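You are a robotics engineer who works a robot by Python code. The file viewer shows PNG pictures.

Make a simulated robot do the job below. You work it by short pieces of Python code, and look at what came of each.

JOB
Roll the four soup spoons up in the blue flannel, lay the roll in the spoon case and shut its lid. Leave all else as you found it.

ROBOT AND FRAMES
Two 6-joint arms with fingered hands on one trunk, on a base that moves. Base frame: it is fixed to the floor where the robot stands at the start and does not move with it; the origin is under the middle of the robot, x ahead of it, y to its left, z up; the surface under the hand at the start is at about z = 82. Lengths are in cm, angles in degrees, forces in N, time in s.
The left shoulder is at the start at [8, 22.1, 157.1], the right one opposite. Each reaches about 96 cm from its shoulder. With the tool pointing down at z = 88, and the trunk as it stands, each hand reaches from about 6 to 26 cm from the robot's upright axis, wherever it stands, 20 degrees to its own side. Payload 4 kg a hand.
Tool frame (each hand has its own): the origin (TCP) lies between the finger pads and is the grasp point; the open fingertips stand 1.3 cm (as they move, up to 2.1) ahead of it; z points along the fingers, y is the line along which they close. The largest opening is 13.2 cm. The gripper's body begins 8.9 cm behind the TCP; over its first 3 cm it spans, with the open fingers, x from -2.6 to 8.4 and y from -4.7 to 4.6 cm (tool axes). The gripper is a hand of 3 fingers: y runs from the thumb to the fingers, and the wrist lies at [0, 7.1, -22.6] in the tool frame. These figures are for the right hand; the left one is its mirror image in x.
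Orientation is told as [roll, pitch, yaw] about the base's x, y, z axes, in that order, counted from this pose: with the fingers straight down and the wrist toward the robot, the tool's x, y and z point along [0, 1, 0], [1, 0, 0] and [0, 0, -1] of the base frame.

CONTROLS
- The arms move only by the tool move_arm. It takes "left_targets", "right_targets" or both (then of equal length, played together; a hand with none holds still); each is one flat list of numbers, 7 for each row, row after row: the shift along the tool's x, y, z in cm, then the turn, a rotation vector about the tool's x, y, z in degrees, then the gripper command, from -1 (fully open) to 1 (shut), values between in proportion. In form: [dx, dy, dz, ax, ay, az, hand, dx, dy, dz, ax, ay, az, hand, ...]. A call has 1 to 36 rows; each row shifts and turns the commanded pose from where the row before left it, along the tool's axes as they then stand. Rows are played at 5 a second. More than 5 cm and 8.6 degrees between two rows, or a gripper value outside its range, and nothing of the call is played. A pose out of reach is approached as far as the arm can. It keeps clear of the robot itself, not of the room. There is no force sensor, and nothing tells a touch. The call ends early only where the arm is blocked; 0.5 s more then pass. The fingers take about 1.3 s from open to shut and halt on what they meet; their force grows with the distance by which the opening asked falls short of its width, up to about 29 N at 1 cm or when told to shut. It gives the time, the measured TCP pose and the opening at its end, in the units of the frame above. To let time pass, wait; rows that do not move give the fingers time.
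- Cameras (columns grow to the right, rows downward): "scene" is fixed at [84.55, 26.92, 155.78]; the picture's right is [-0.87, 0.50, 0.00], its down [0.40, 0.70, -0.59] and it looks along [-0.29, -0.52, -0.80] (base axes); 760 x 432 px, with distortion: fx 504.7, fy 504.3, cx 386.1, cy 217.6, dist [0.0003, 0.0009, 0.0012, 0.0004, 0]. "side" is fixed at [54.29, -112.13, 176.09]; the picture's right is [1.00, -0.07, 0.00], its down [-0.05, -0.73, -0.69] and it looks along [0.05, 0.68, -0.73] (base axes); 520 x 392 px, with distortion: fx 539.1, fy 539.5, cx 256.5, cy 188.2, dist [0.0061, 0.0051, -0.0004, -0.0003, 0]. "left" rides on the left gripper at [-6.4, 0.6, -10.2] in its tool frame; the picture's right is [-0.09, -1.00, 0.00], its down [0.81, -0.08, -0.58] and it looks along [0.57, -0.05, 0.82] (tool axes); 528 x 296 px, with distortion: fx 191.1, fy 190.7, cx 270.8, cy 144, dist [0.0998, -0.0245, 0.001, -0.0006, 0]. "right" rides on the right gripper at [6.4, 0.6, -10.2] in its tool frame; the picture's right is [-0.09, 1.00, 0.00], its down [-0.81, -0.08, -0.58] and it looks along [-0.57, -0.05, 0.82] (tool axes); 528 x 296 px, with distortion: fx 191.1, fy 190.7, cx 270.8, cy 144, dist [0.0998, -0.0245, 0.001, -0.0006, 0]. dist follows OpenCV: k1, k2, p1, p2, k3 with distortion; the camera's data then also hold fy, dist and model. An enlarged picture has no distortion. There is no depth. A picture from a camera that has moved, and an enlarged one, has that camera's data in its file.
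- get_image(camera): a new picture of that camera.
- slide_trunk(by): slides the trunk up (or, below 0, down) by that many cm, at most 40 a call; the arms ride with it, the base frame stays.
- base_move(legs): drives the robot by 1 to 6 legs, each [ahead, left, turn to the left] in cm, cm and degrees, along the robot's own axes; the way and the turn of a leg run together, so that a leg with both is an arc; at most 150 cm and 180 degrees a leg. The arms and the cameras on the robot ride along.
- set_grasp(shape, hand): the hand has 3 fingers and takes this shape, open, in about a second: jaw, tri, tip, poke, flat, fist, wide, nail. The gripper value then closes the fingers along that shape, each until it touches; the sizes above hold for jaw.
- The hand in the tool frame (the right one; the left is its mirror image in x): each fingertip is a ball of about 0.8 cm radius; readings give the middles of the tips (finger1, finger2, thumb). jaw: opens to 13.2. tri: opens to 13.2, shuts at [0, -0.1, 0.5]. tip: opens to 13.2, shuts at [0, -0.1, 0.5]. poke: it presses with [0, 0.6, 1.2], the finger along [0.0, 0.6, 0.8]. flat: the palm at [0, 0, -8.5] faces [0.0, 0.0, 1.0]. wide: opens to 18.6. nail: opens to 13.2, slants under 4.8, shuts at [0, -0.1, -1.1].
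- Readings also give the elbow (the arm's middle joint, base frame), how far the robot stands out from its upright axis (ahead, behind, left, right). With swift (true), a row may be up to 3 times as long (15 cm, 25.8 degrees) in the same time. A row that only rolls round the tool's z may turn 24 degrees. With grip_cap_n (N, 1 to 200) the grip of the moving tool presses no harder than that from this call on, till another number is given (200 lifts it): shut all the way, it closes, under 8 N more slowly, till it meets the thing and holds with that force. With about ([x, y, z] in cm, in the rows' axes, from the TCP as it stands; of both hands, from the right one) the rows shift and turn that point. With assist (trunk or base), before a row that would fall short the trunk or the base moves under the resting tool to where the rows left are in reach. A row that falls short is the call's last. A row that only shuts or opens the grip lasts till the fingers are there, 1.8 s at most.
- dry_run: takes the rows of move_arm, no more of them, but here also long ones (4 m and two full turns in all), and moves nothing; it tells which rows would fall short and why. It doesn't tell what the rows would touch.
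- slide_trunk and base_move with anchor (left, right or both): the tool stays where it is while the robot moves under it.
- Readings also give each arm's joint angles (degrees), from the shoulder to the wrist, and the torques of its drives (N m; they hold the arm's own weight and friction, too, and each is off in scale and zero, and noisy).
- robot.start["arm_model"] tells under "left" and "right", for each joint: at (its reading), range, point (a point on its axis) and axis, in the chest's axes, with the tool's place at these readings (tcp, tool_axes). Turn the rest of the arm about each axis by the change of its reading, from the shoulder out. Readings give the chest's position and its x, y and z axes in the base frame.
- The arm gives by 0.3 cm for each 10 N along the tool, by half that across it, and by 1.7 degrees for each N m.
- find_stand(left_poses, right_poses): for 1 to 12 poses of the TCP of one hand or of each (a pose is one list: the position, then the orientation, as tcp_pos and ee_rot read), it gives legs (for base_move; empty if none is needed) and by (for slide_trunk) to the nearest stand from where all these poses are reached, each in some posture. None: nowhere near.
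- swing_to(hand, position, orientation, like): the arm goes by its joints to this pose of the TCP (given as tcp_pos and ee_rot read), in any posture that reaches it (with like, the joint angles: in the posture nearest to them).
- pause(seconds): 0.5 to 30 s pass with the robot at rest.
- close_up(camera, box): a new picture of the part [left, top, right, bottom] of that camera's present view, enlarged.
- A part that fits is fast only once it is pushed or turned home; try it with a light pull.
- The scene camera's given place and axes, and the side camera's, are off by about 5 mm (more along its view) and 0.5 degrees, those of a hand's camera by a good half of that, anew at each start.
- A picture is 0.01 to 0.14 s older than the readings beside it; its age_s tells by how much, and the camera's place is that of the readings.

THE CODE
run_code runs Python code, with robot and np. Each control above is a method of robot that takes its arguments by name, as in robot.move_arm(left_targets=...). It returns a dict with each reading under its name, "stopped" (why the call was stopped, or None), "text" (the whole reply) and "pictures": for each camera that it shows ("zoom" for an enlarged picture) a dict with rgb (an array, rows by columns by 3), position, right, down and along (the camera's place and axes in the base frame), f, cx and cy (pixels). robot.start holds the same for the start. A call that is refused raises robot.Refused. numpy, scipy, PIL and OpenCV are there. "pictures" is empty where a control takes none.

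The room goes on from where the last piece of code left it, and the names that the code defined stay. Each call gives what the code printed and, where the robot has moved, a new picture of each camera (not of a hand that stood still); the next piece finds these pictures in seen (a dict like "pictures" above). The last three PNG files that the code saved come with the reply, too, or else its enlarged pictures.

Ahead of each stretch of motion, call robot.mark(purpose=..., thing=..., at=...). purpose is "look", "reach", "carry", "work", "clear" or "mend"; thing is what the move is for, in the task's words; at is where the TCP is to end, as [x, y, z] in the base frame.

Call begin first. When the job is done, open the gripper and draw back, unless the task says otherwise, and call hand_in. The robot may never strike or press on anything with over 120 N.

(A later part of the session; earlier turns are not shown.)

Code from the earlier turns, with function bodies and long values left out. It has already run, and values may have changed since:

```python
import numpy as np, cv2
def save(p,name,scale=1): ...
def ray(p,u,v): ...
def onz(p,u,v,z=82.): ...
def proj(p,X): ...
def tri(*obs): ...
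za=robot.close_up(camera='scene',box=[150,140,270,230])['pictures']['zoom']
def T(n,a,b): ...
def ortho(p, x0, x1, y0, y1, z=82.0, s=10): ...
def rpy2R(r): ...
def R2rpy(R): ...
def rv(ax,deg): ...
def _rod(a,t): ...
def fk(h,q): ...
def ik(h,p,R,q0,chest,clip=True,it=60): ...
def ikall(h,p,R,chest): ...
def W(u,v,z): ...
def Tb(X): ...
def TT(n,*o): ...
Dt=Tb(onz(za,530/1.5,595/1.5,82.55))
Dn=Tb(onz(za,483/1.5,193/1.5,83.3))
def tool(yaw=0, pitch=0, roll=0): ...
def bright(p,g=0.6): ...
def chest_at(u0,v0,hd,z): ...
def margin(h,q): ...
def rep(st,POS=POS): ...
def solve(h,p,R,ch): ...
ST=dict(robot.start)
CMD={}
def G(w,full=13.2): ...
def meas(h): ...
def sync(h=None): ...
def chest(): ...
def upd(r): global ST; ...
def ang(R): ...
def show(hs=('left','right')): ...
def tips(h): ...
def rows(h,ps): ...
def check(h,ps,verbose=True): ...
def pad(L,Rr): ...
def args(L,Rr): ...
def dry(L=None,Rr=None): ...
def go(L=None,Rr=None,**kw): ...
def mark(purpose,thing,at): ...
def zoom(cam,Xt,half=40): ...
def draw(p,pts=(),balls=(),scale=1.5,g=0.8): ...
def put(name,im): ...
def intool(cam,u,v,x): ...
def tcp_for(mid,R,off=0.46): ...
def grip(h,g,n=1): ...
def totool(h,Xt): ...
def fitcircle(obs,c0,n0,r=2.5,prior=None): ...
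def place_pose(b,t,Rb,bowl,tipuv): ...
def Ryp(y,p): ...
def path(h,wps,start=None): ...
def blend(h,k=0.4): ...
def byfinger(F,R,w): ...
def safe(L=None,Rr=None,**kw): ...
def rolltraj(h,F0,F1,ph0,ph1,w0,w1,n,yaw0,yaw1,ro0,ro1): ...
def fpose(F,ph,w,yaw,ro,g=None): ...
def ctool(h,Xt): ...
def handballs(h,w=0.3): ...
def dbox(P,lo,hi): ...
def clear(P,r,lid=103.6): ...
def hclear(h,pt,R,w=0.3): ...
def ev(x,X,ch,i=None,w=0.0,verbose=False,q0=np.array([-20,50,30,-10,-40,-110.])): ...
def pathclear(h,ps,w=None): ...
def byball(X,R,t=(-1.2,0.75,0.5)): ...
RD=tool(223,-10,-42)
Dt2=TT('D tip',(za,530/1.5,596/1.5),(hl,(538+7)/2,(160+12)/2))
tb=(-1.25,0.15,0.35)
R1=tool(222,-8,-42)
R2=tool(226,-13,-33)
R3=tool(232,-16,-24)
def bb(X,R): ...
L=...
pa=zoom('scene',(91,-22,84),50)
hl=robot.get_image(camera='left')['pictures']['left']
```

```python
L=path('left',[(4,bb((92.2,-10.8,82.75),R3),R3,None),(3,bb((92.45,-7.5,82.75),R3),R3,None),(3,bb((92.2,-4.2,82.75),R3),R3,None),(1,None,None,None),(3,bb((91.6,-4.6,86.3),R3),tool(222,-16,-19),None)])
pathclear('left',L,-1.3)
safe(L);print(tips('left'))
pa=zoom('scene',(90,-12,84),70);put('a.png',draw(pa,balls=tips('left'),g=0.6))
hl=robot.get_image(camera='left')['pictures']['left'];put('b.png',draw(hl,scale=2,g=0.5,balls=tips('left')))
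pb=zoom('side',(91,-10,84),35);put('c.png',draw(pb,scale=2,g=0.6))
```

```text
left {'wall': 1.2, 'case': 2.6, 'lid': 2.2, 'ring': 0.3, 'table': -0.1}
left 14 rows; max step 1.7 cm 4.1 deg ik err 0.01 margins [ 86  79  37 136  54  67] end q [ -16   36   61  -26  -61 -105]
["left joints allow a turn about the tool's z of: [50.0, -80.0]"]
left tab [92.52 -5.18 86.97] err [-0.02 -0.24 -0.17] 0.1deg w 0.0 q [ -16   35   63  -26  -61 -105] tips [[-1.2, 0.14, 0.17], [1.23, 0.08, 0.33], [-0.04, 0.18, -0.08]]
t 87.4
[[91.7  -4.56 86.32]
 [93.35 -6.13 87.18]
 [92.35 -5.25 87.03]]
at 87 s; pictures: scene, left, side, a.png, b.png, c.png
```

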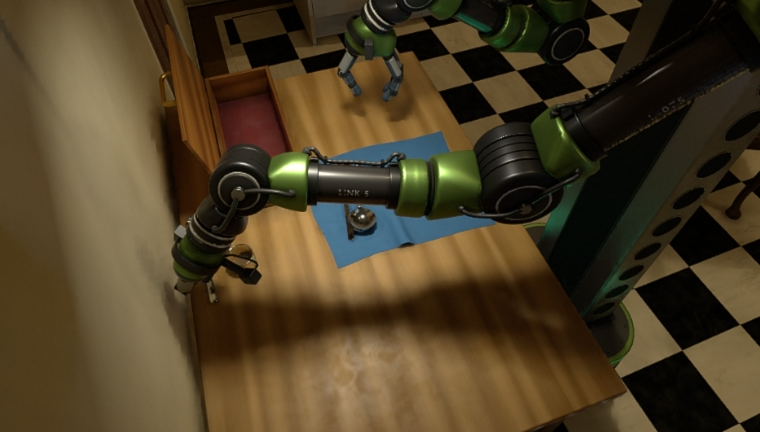

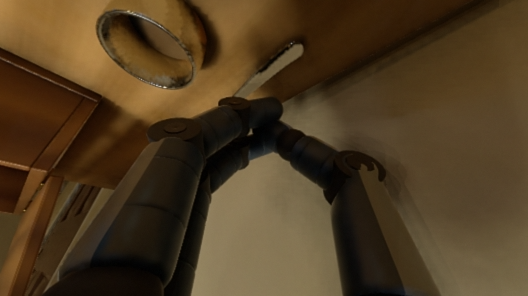

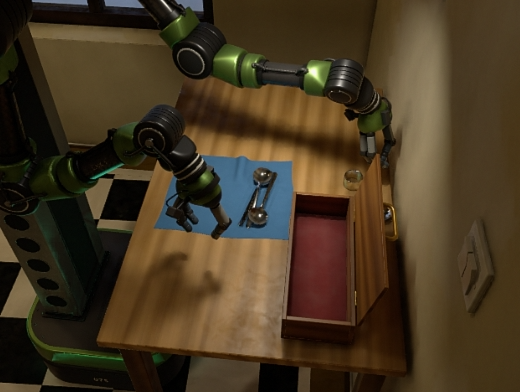

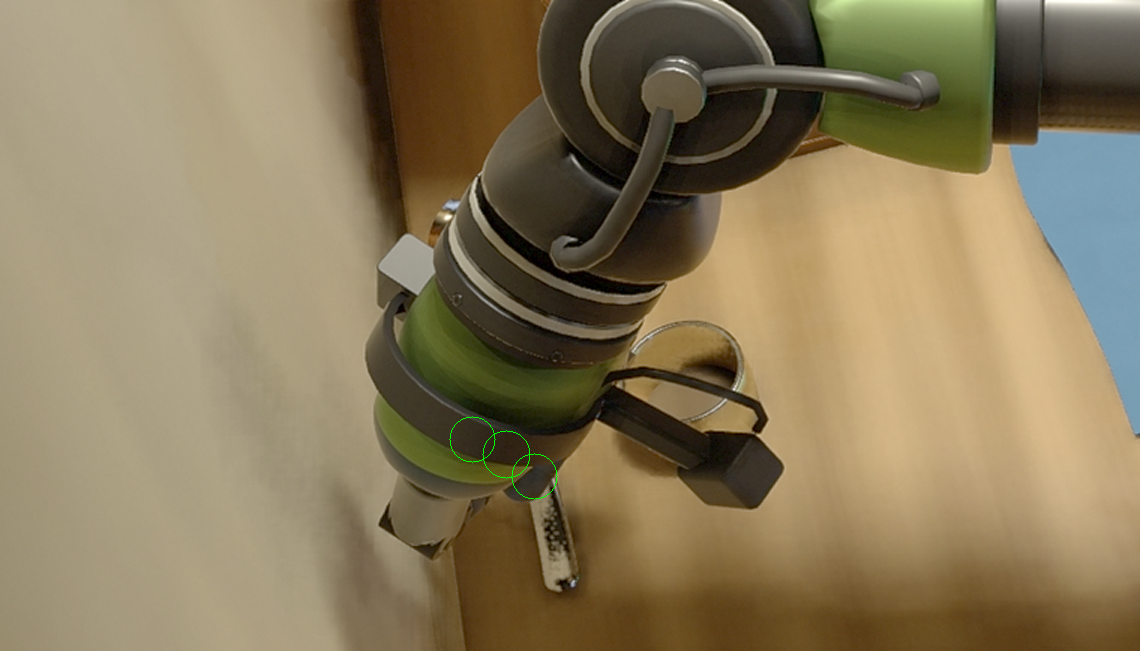

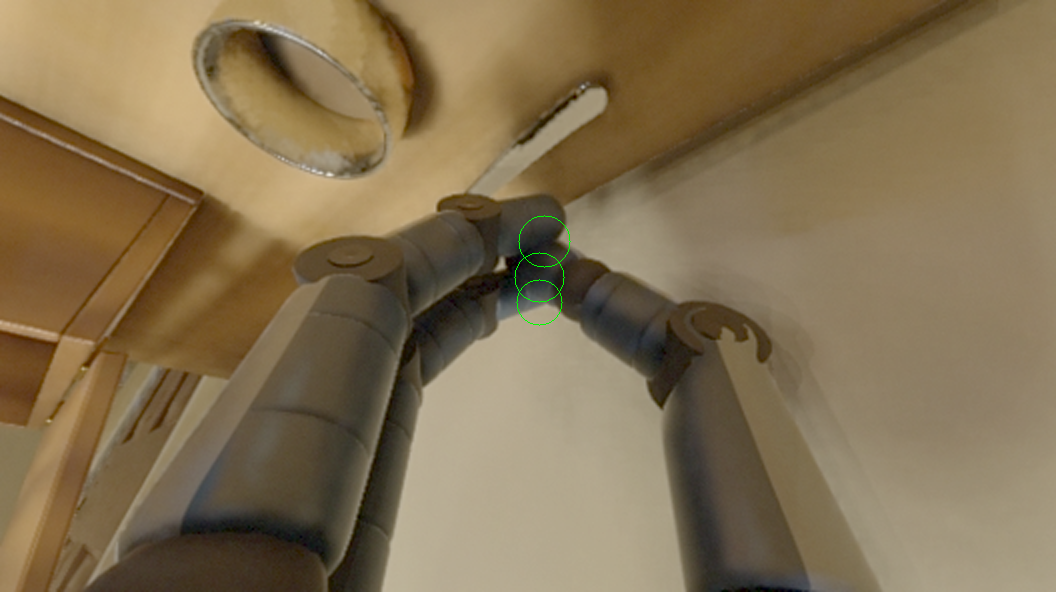

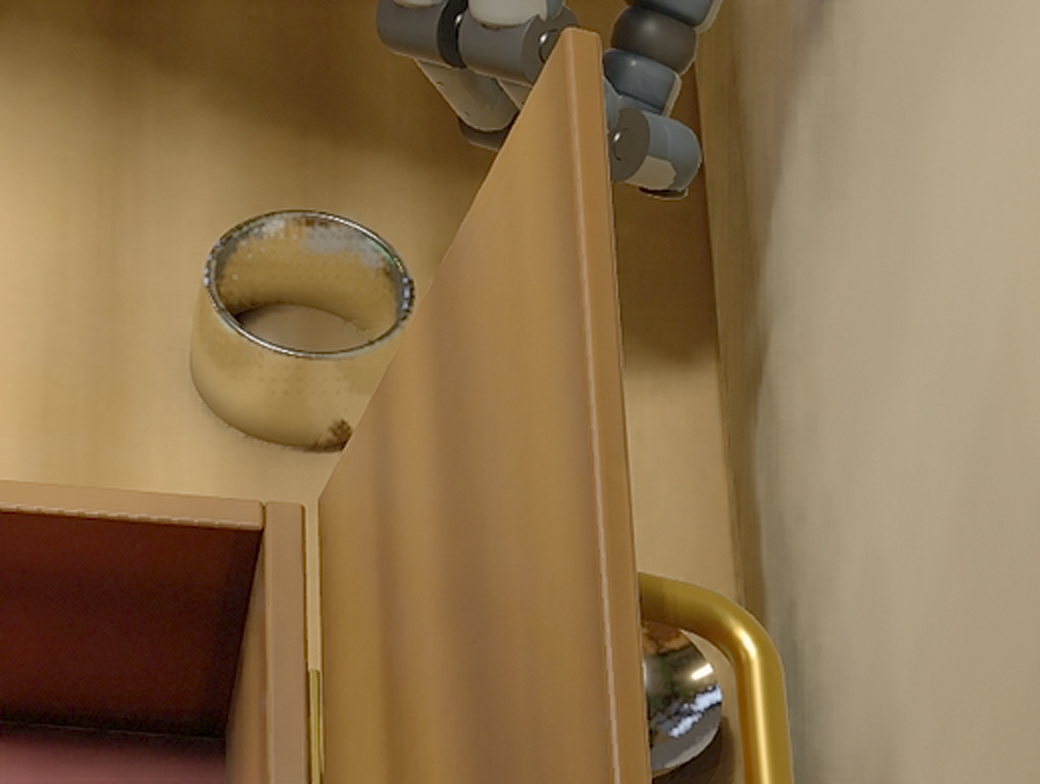

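```python
Dt3=TT('tip',(pa,561/1.5,591/1.5),(hl,(600+6)/2,(92+15)/2))
print('tip on z',Tb(onz(pa,561/1.5,591/1.5,82.25)),Tb(onz(pa,545/1.5,505/1.5,82.3)))
print('bowl far edge',Tb(onz(pb,722/2,700/2,83.3)),'bowl tip side',Tb(onz(pb,655/2,770/2,83.4)),'scene edge',Tb(onz(pa,431/1.5,238/1.5,83.3)))
print('hand',Tb(onz(hl,(485+6)/2,(188+15)/2,82.7)),Tb(onz(hl,(545+6)/2,(135+15)/2,82.2)))
print('ring',TT('ring',(pa,686/1.5,370/1.5),(pb,309/2,284/2)))
for x in [(180,0,0),(183,-10,0),(183,-15,-3),(183,-20,-3)]:
    R=tool(*x)
    for w in (1.8,):
        print(x,{k:round(float(v),1) for k,v in hclear('left',tcp_for((92.2,-13.4,83.15),R),R,w)[0].items()},np.round(solve('left',W(*tcp_for((92.2,-13.4,83.15),R)),R,chest())[0]))
```

```text
tip base [ 90.2  -19.64  81.32] table [92.27 -2.71 81.32] [0.17, 0.17]
tip on z [92.18 -2.32 82.25] [92.25 -5.92 82.3 ]
bowl far edge [ 94.86 -17.54  83.3 ] bowl tip side [ 93.41 -19.65  83.4 ] scene edge [ 94.64 -18.41  83.3 ]
hand [92.01 -7.92 82.7 ] [91.8  -4.63 82.2 ]
ring base [ 83.36 -23.91  84.85] table [86.33 -8.17 84.85] [0.09, 0.09]
ring [86.33 -8.17 84.85]
(180, 0, 0) {'wall': -1.0, 'case': 3.2, 'lid': 1.5, 'ring': 1.2} [ -24.   52.   29.  -20.  -45. -147.]
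(183, -10, 0) {'wall': -0.1, 'case': 2.8, 'lid': 1.0, 'ring': 0.9} [ -25.   46.   37.  -32.  -42. -135.]
(183, -15, -3) {'wall': 0.5, 'case': 2.9, 'lid': 0.7, 'ring': 0.7} [ -25.   41.   46.  -34.  -40. -133.]
(183, -20, -3) {'wall': 1.0, 'case': 2.9, 'lid': 0.4, 'ring': 0.7} [ -26.   37.   50.  -40.  -37. -128.]
at 87 s; pictures: none, as the robot has not moved
```

```python
RD=tool(180.5,-15,-1)
hD=np.array([92.25,-13.45,83.5])
F0=np.array([hD[0]-1.85,hD[1],82.95])
tD=byfinger(F0,RD,2.2)
L=path('left',[(4,(91.6,-10.3,87.6),tool(196,-16,-8),G(1.6)),(3,tD+[-0.2,0,2.0],RD,G(2.2)),(3,tD,RD,None)])
pathclear('left',L)
mark('reach','soup spoon',tD);safe(L);print(tips('left'))
hz=robot.close_up(camera='left',box=[170,40,370,240])['pictures']['zoom'];put('b.png',draw(hz,scale=2,g=0.5))
pa=zoom('scene',(91,-13,84),55);put('a.png',draw(pa,balls=tips('left'),g=0.6))
```

```text
left {'wall': 0.3, 'case': 3.0, 'lid': 0.0, 'ring': 0.7, 'table': 0.1}
left 10 rows; max step 1.6 cm 7.7 deg ik err 0.02 margins [ 81  83  44 131  57  32] end q [ -26   41   46  -33  -40 -137]
["left joints allow a turn about the tool's z of: [20.0, -40.0]"]
left tab [ 91.88 -13.66  83.94] err [-0.22 -0.25  0.02] 0.3deg w 2.22 q [ -26   40   48  -33  -41 -137] tips [[-1.16, 1.96, 0.53], [1.21, 1.88, 0.55], [-0.05, -1.96, 0.4]]
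t 90.0
[[ 90.12 -12.53  82.9 ]
 [ 90.22 -14.9   82.93]
 [ 93.88 -13.59  84.07]]
at 90 s; pictures: scene, left, side, b.png, a.png
```

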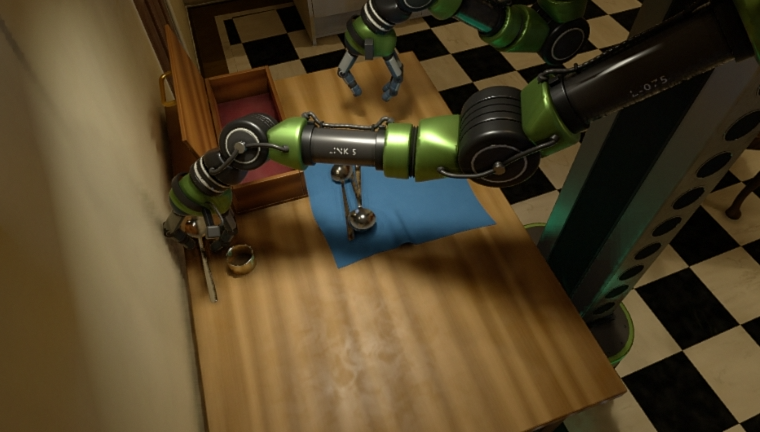

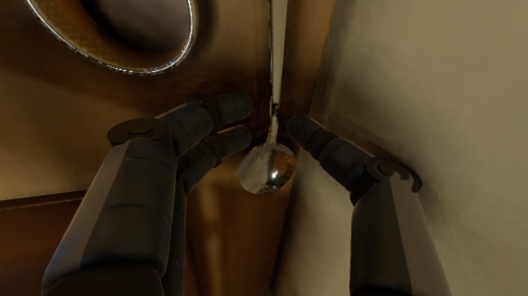

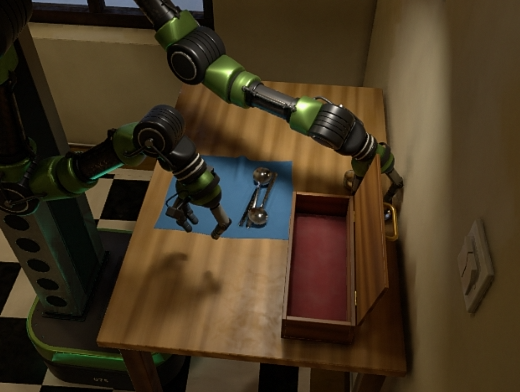

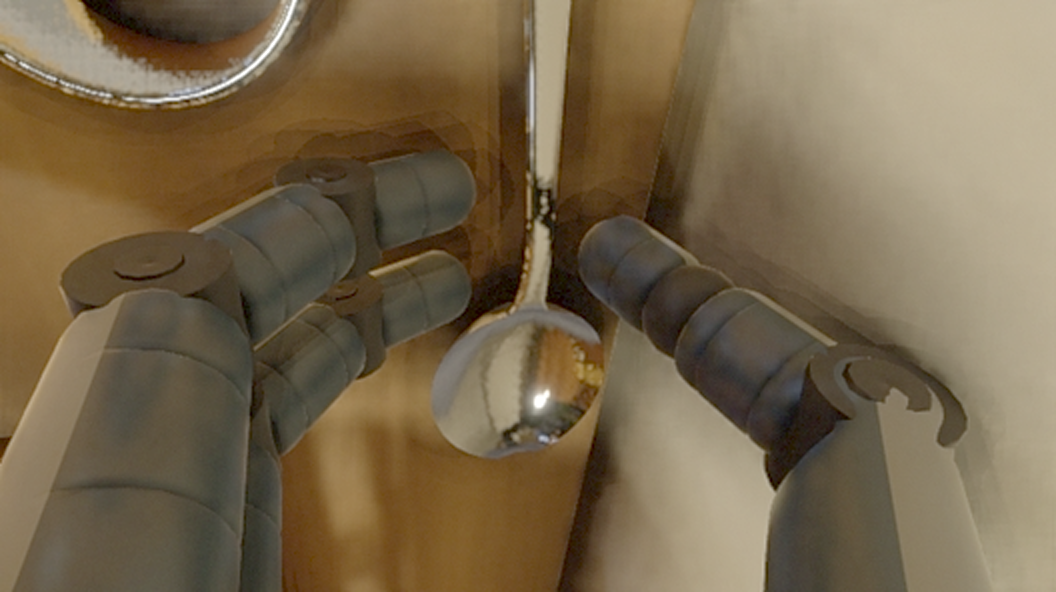

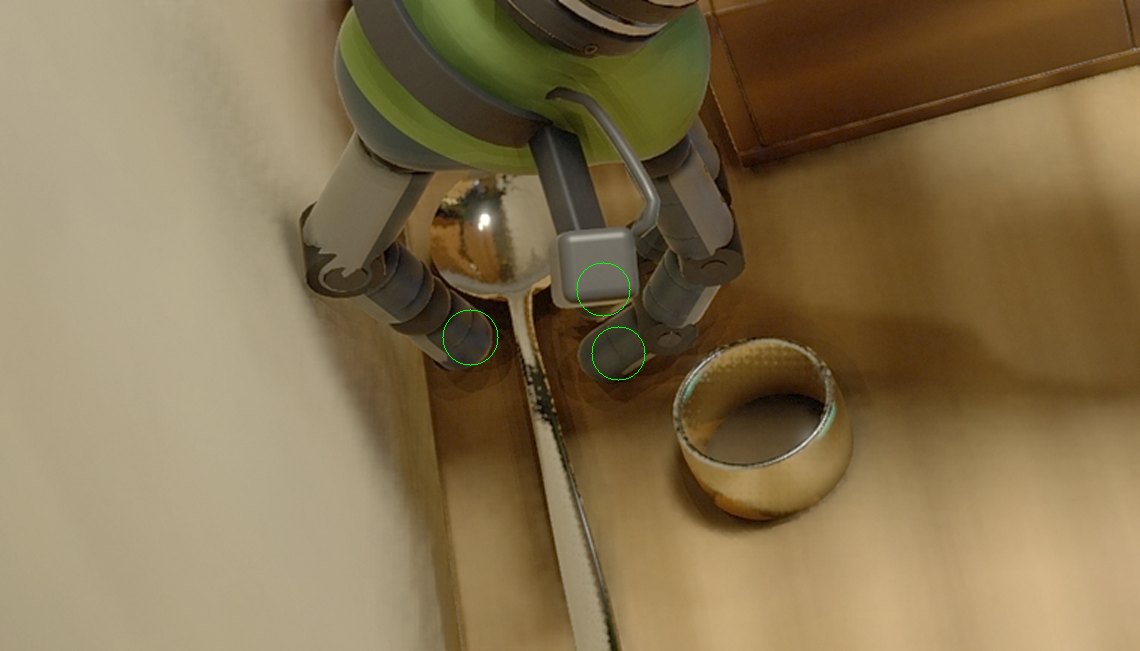

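```python
Dn3=TT('junction',(pa,521/1.5,296/1.5),(hz,(531+8)/2,(305+14)/2))
RD2=tool(180.5,-11,-1)
tD2=byfinger([Dn3[0]-0.85,Dn3[1]+2.05,82.9],RD2,0.1);print(tD2,tD)
L=path('left',[(4,tD2,RD2,G(0.1)),(2,None,None,1.),(1,None,None,None)])
pathclear('left',L)
safe(L,grip_cap_n=6);print(tips('left'))
mark('carry','soup spoon',(64,-16.5,86))
L=path('left',[(3,tD2+[-0.3,0.2,1.8],tool(180.5,-8,-1),None)]);safe(L)
hz=robot.close_up(camera='left',box=[170,40,370,240])['pictures']['zoom'];put('b.png',draw(hz,scale=2,g=0.5))
pa=zoom('scene',(91,-11,84),60);put('a.png',draw(pa,balls=tips('left'),g=0.6))
```

```text
junction base [ 88.15 -32.87  82.06] table [ 92.69 -16.1   82.06] [0.03, 0.03]
[ 92.58 -14.03  83.55] [ 92.11 -13.42  83.92]
left {'wall': 0.0, 'case': 2.7, 'lid': 0.3, 'ring': 0.9, 'table': 0.0}
left 7 rows; max step 0.3 cm 1.0 deg ik err 0.02 margins [ 82  77  34 131  75  35] end q [ -25   47   36  -31  -39 -137]
["left joints allow a turn about the tool's z of: [20.0, -20.0]"]
left tab [ 92.28 -14.26  83.52] err [-0.31 -0.23 -0.03] 0.7deg w 0.56 q [ -26   44   40  -31  -40 -138] tips [[-1.16, 0.79, 0.34], [1.23, 0.84, 0.37], [0.03, -0.66, 0.2]]
t 92.0
[[ 91.57 -13.11  83.01]
 [ 91.54 -15.5   83.01]
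 [ 92.96 -14.29  83.46]]
left 3 rows; max step 0.8 cm 1.0 deg ik err 0.02 margins [ 82  76  34 134  71  30] end q [ -25   48   38  -26  -44 -142]
["left joints allow a turn about the tool's z of: [10.0, -30.0]"]
left tab [ 92.04 -14.08  85.13] err [-0.24 -0.25 -0.22] 0.4deg w 0.0 q [ -25   46   42  -26  -46 -143] tips [[-1.23, 0.62, 0.47], [1.14, 0.66, 0.5], [0.02, -0.57, 0.31]]
t 93.3
at 93 s; pictures: scene, left, side, b.png, a.png
```

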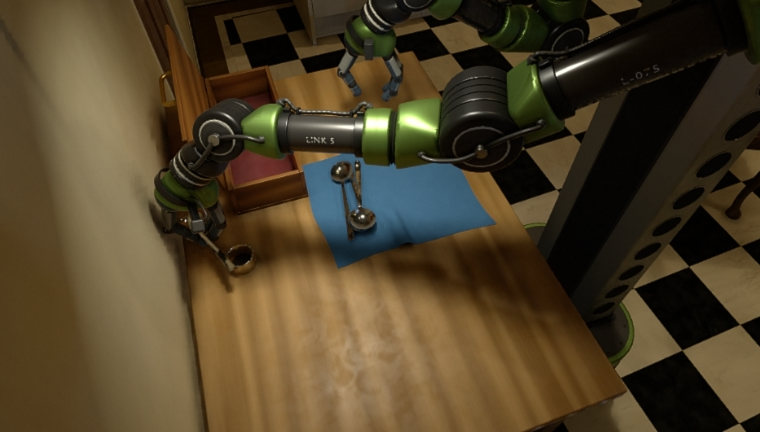

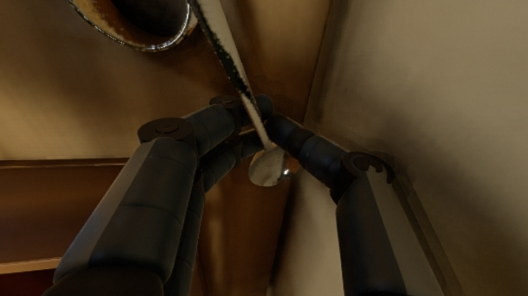

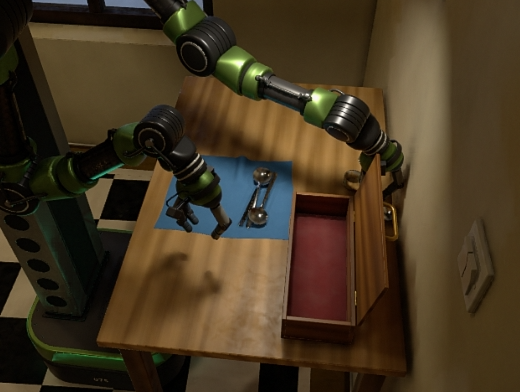

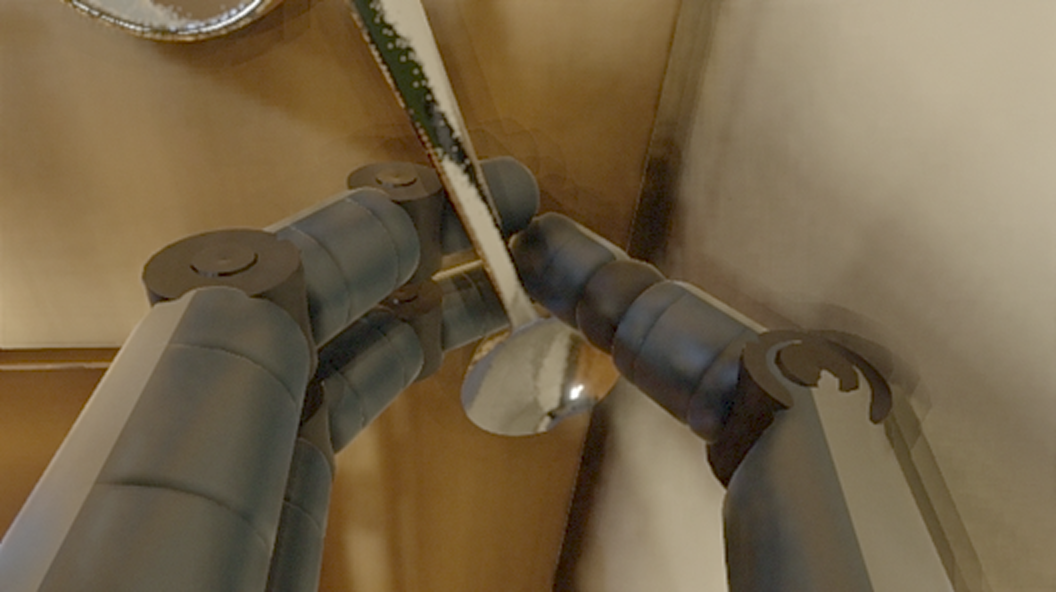

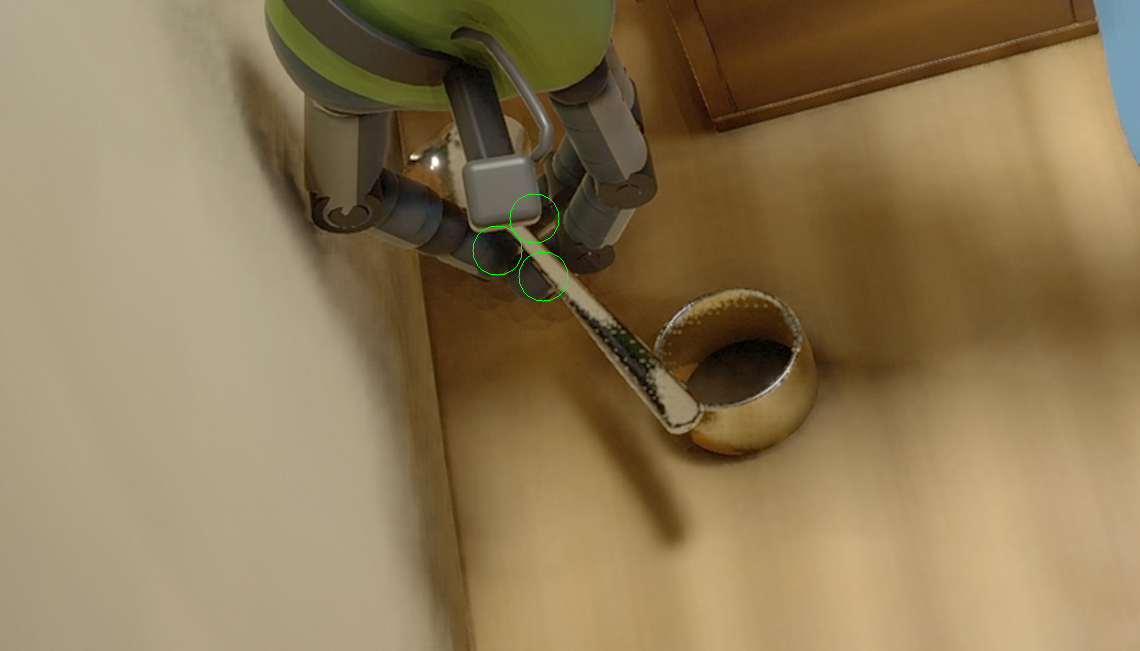

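```python
pb=zoom('side',(90,-11,86),35);put('c.png',draw(pb,scale=2,g=0.6,balls=tips('left')))
hl=robot.get_image(camera='left')['pictures']['left'];put('b.png',draw(hl,scale=2,g=0.5,balls=tips('left')))
hz2=robot.close_up(camera='left',box=[220,80,320,200])['pictures']['zoom'];put('a.png',draw(hz2,scale=2,g=0.45))
print(tips('left'))
```

```text
[[ 91.48 -12.86  84.56]
 [ 91.47 -15.23  84.56]
 [ 92.65 -14.1   84.9 ]]
at 93 s; pictures: c.png, b.png, a.png
```

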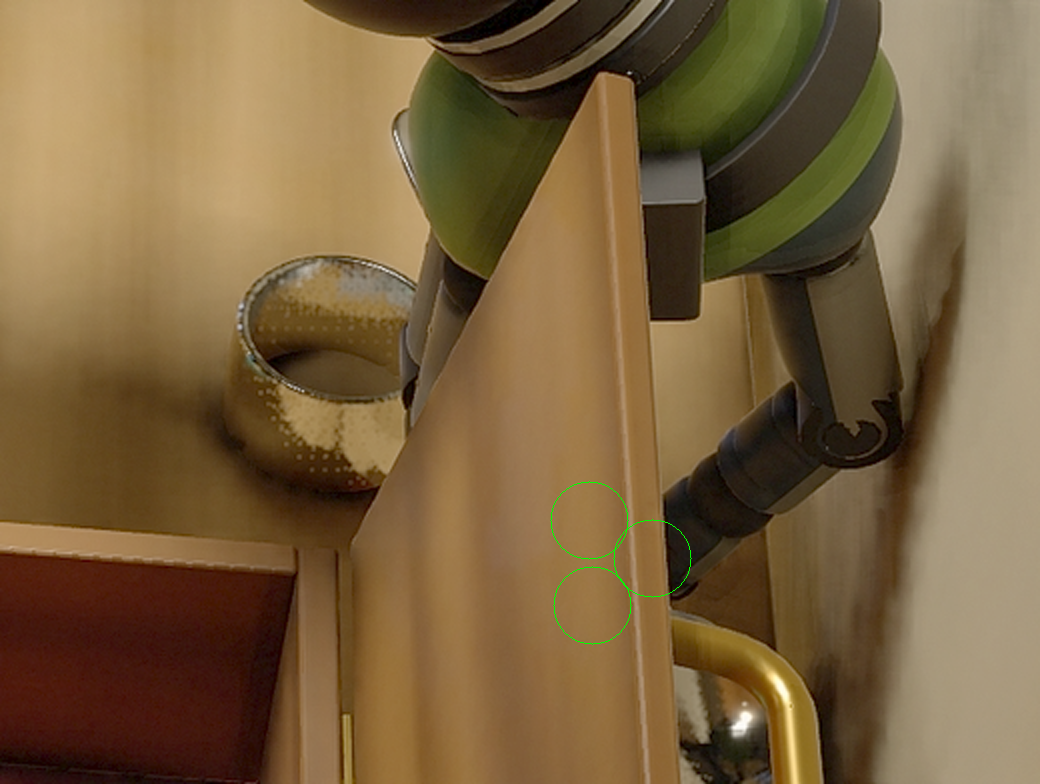

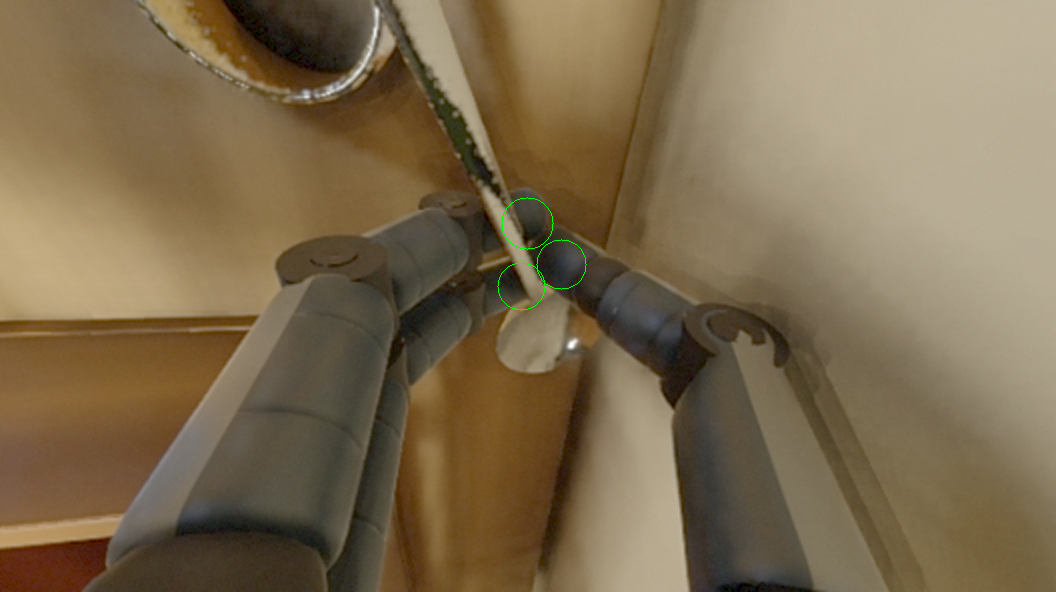

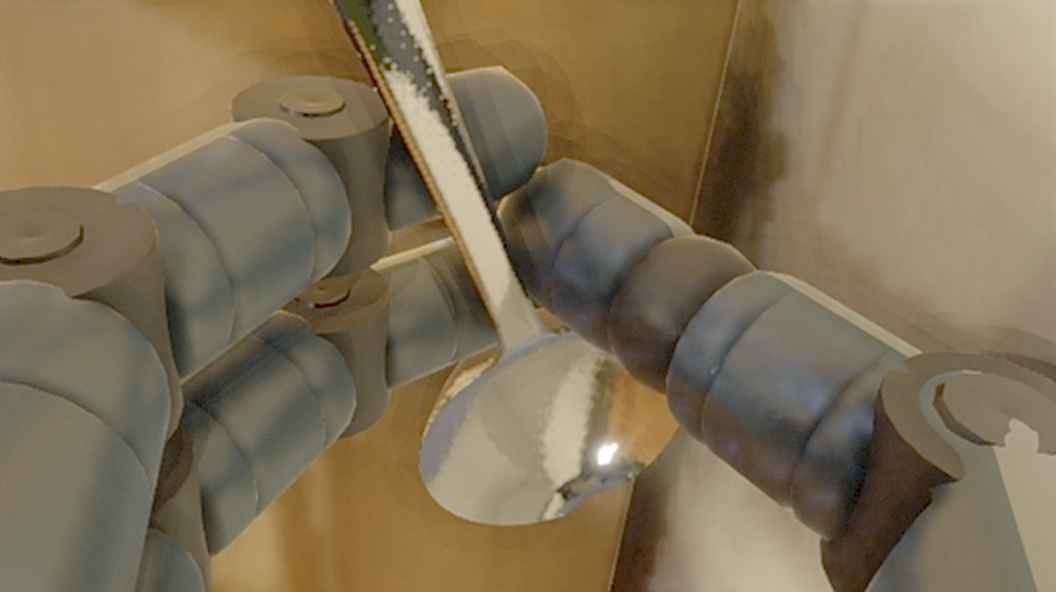

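```python
def hp(yaw,ph,ro): return rv([0,0,1],yaw)@tool(180,0,ro)@rv([1,0,0],0)@np.eye(3) if ph==0 else rv([0,0,1],yaw)@tool(180,-ph,ro)
RD3=hp(11,2,12)
L=path('left',[(4,(91.5,-10.2,86.3),hp(6,6,4),None),(4,(90.3,-6.0,87.3),RD3,None)])
pathclear('left',L,-0.5)
mark('mend','soup spoon',(90.3,-6,87.3));safe(L);print(tips('left'))
hl=robot.get_image(camera='left')['pictures']['left'];put('b.png',draw(hl,scale=2,g=0.5))
pa=zoom('scene',(91,-9,85),62);put('a.png',draw(pa,balls=tips('left'),g=0.6))
pb=zoom('side',(90,-9,86),35);put('c.png',draw(pb,scale=2,g=0.6,balls=tips('left')))
```

```text
left {'wall': 0.2, 'case': 3.2, 'lid': 1.0, 'ring': 0.9, 'table': 2.1}
left 8 rows; max step 1.4 cm 2.6 deg ik err 0.02 margins [ 82  76  37 129  53  30] end q [ -23   48   42  -35  -62 -142]
["left joints allow a turn about the tool's z of: [20.0, -30.0]"]
left tab [90.11 -6.25 87.3 ] err [-0.19 -0.25  0.  ] 0.4deg w 0.0 q [ -23   47   44  -35  -63 -142] tips [[-1.28, 0.59, 0.44], [1.17, 0.61, 0.43], [-0.05, -0.46, 0.25]]
t 95.6
[[89.28 -5.04 87.12]
 [89.73 -7.39 86.61]
 [90.55 -6.06 87.08]]
at 96 s; pictures: scene, left, side, b.png, a.png, c.png
```

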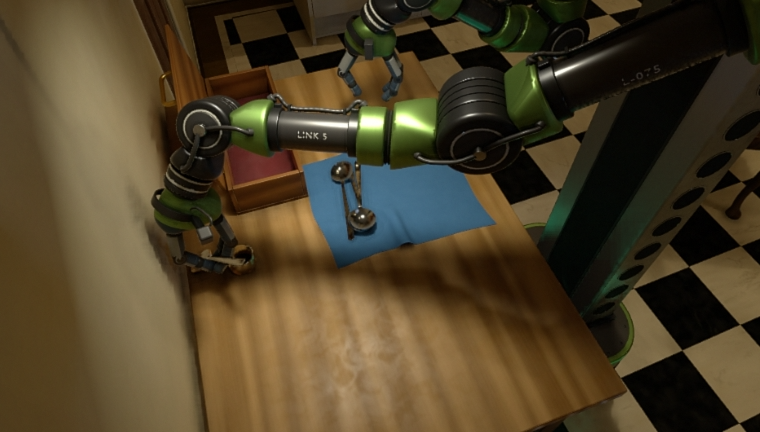

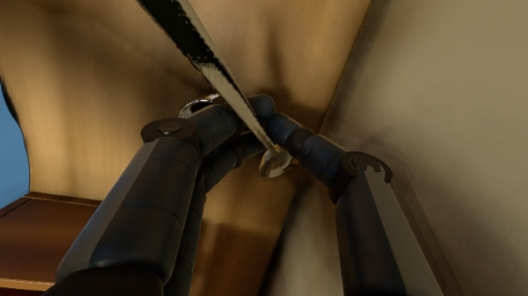

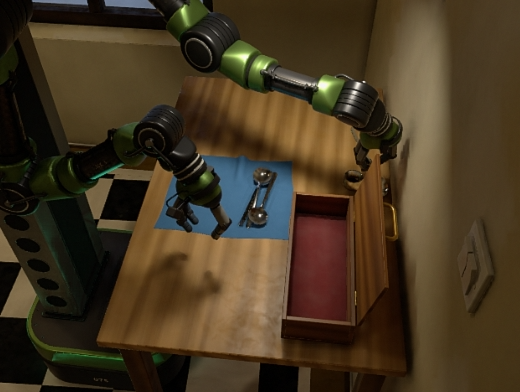

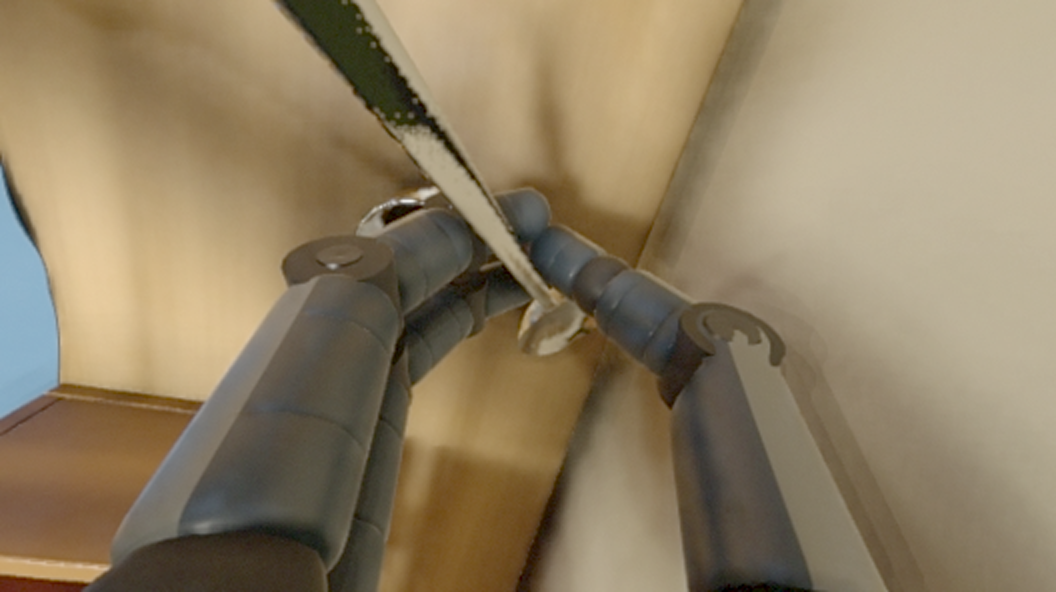

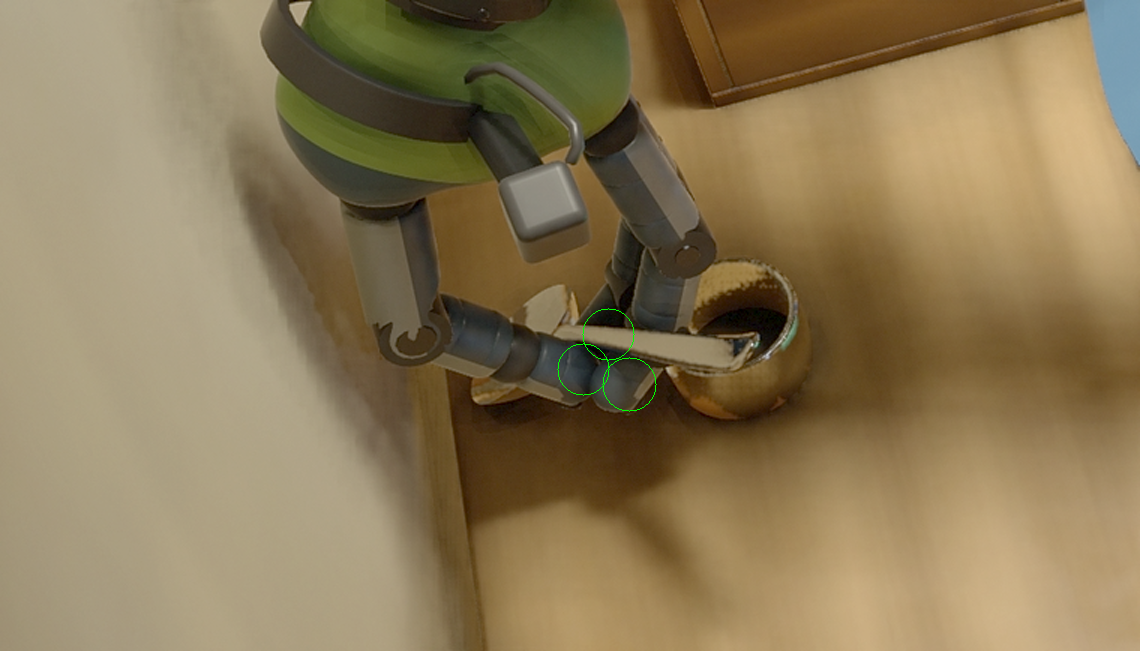

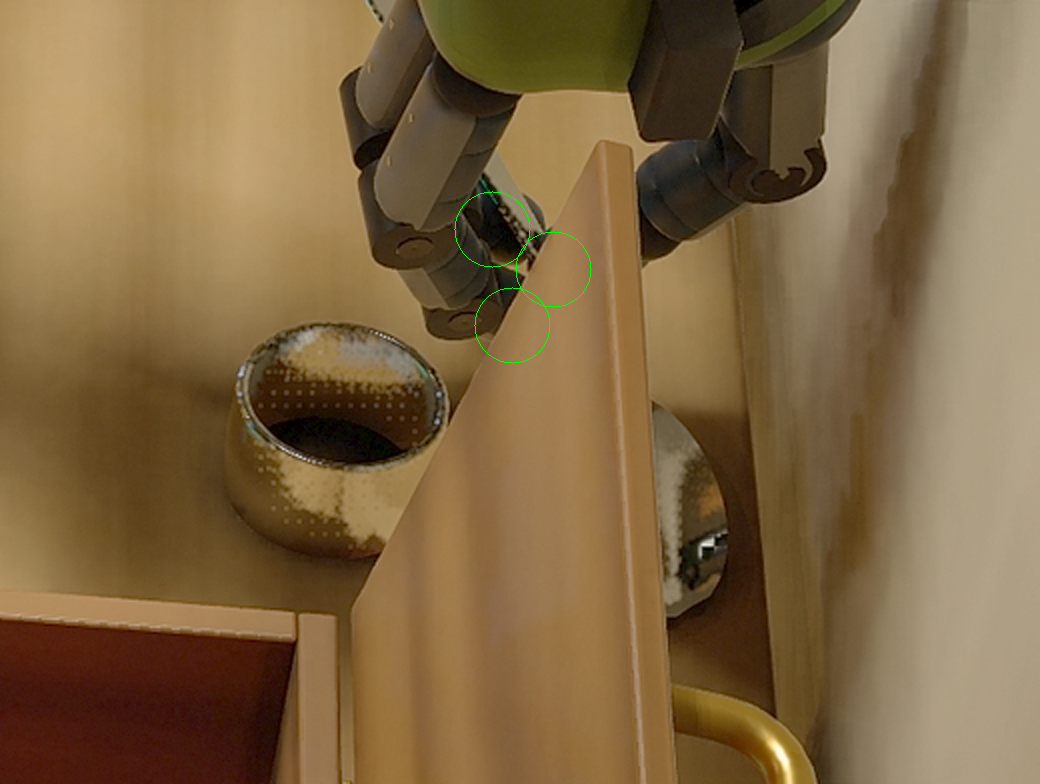

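```python
for z in (85,85.5,86,86.5): print('junction',Tb(onz(pa,560/1.5,333/1.5,z)),Tb(onz(hl,(548+6)/2,(302+14)/2,z)))
print('bowl tip',Tb(onz(pa,478/1.5,400/1.5,82.1)),Tb(onz(pb,668/2,616/2,82.1)),Tb(onz(hl,(535+6)/2,(354+14)/2,82.1)))
for z in (90,91,92,93): print('tip',Tb(onz(pa,757/1.5,350/1.5,z)))
```

```text
junction [91.42 -9.07 85.  ] [91.45 -8.61 85.  ]
junction [91.32 -8.71 85.5 ] [91.34 -8.37 85.5 ]
junction [91.23 -8.35 86.  ] [91.23 -8.13 86.  ]
junction [91.14 -7.99 86.5 ] [91.11 -7.9  86.5 ]
bowl tip [94.79 -9.46 82.1 ] [ 93.59 -11.16  82.1 ] [ 92.31 -12.98  82.1 ]
tip [85.14 -2.99 90.  ]
tip [85.03 -2.3  91.  ]
tip [84.92 -1.62 92.  ]
tip [84.82 -0.94 93.  ]
at 96 s; pictures: none, as the robot has not moved
```

```python
P={c:robot.get_image(camera=c)['pictures'][c] for c in ['scene','side','left']}
show()
z1=zoom('scene',(88,-6,86),45);z2=zoom('side',(88,-6,86),40)
put('a.png',draw(z1,balls=tips('left')));put('b.png',draw(z2,balls=tips('left'),scale=2));put('c.png',draw(P['left'],balls=tips('left'),scale=2))
```

```text
left tab [90.11 -6.25 87.3 ] err [-0.19 -0.25  0.  ] 0.4deg w 0.0 q [ -23   47   44  -35  -63 -142] tips [[-1.28, 0.59, 0.44], [1.17, 0.61, 0.43], [-0.05, -0.46, 0.25]]
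right tab [ 55.16 -33.09  91.35] err [ 0.16 -0.09  0.35] 0.6deg w 3.94 q [  -2  -15  139  -15  -86 -161] tips [[1.26, 2.79, 0.47], [-1.21, 2.79, 0.49], [0.01, -2.94, 0.39]]
t 95.6
at 96 s; pictures: a.png, b.png, c.png
```

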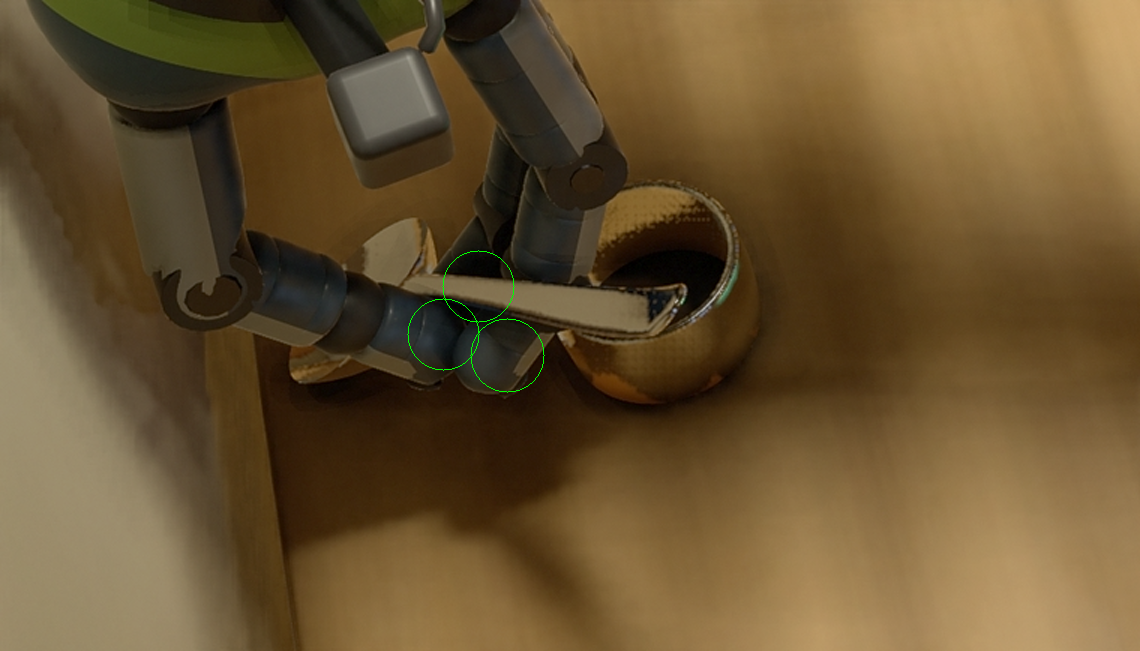

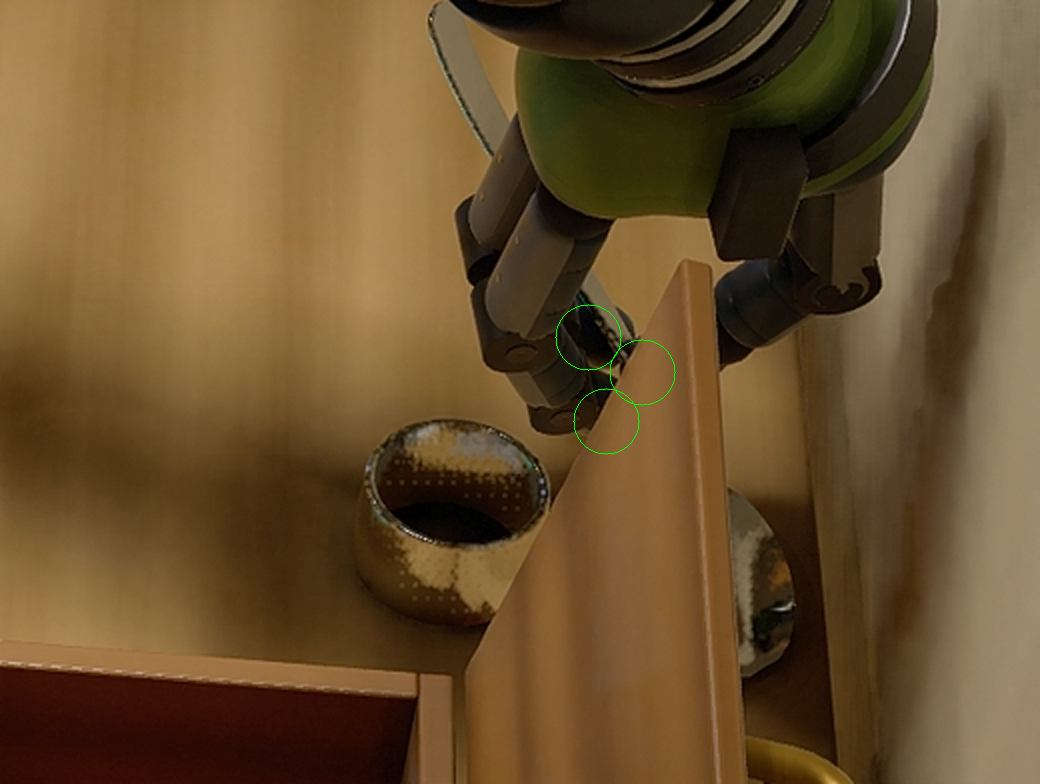

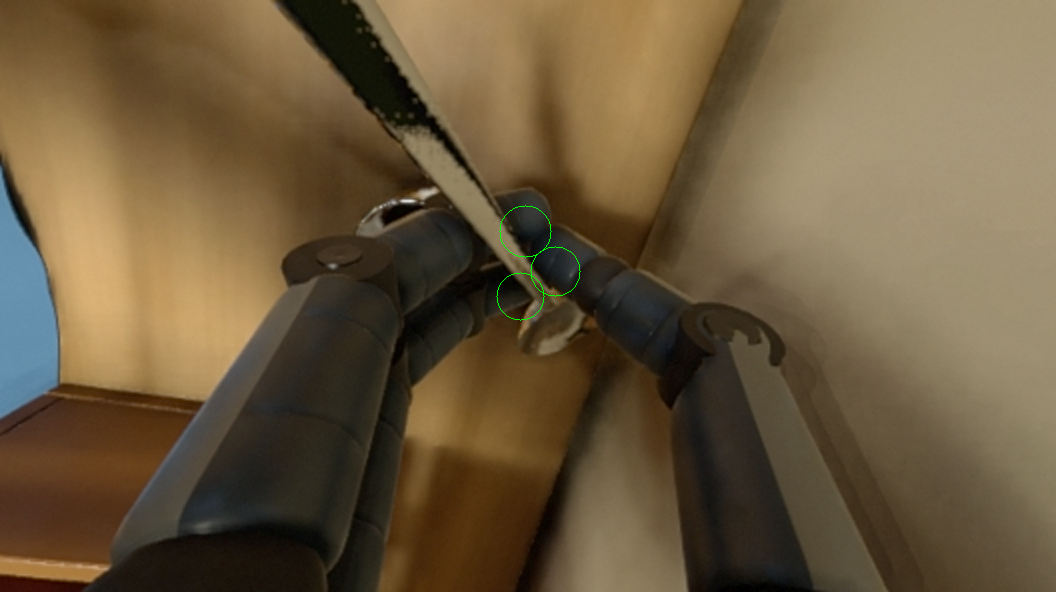

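```python
L=path('left',[(9,(89.5,0.0,86.9),hp(12,2,14),None)])
pathclear('left',L,0.0);check('left',L)
mark('reach','fourth soup spoon',(89.5,0.0,86.9))
r=safe(L)
P=r['pictures']
z1=zoom('scene',(88,-3,86),45);z2=zoom('side',(88,-3,86),40)
put('a.png',draw(z1,balls=tips('left')));put('b.png',draw(z2,balls=tips('left'),scale=2));put('c.png',draw(robot.get_image(camera='left')['pictures']['left'],balls=tips('left'),scale=2))
```

```text
left {'wall': 0.9, 'case': 9.3, 'lid': 5.0, 'ring': 1.1, 'table': 3.2}
left 9 rows; max step 0.9 cm 0.2 deg ik err 0.01 margins [ 84  76  41 129  50  24] end q [ -19   42   52  -34  -65 -148]
left 9 rows; max step 0.9 cm 0.2 deg ik err 0.01 margins [ 84  76  41 129  50  24] end q [ -19   42   52  -34  -65 -148]
["left joints allow a turn about the tool's z of: [20.0, -40.0]"]
left tab [89.28 -0.3  86.87] err [-0.22 -0.3  -0.03] 0.3deg w 0.0 q [ -19   41   54  -34  -66 -148] tips [[-1.15, 0.41, 0.49], [1.14, 0.38, 0.52], [-0.05, -0.46, 0.25]]
t 97.8
at 98 s; pictures: scene, left, side, a.png, b.png, c.png
```

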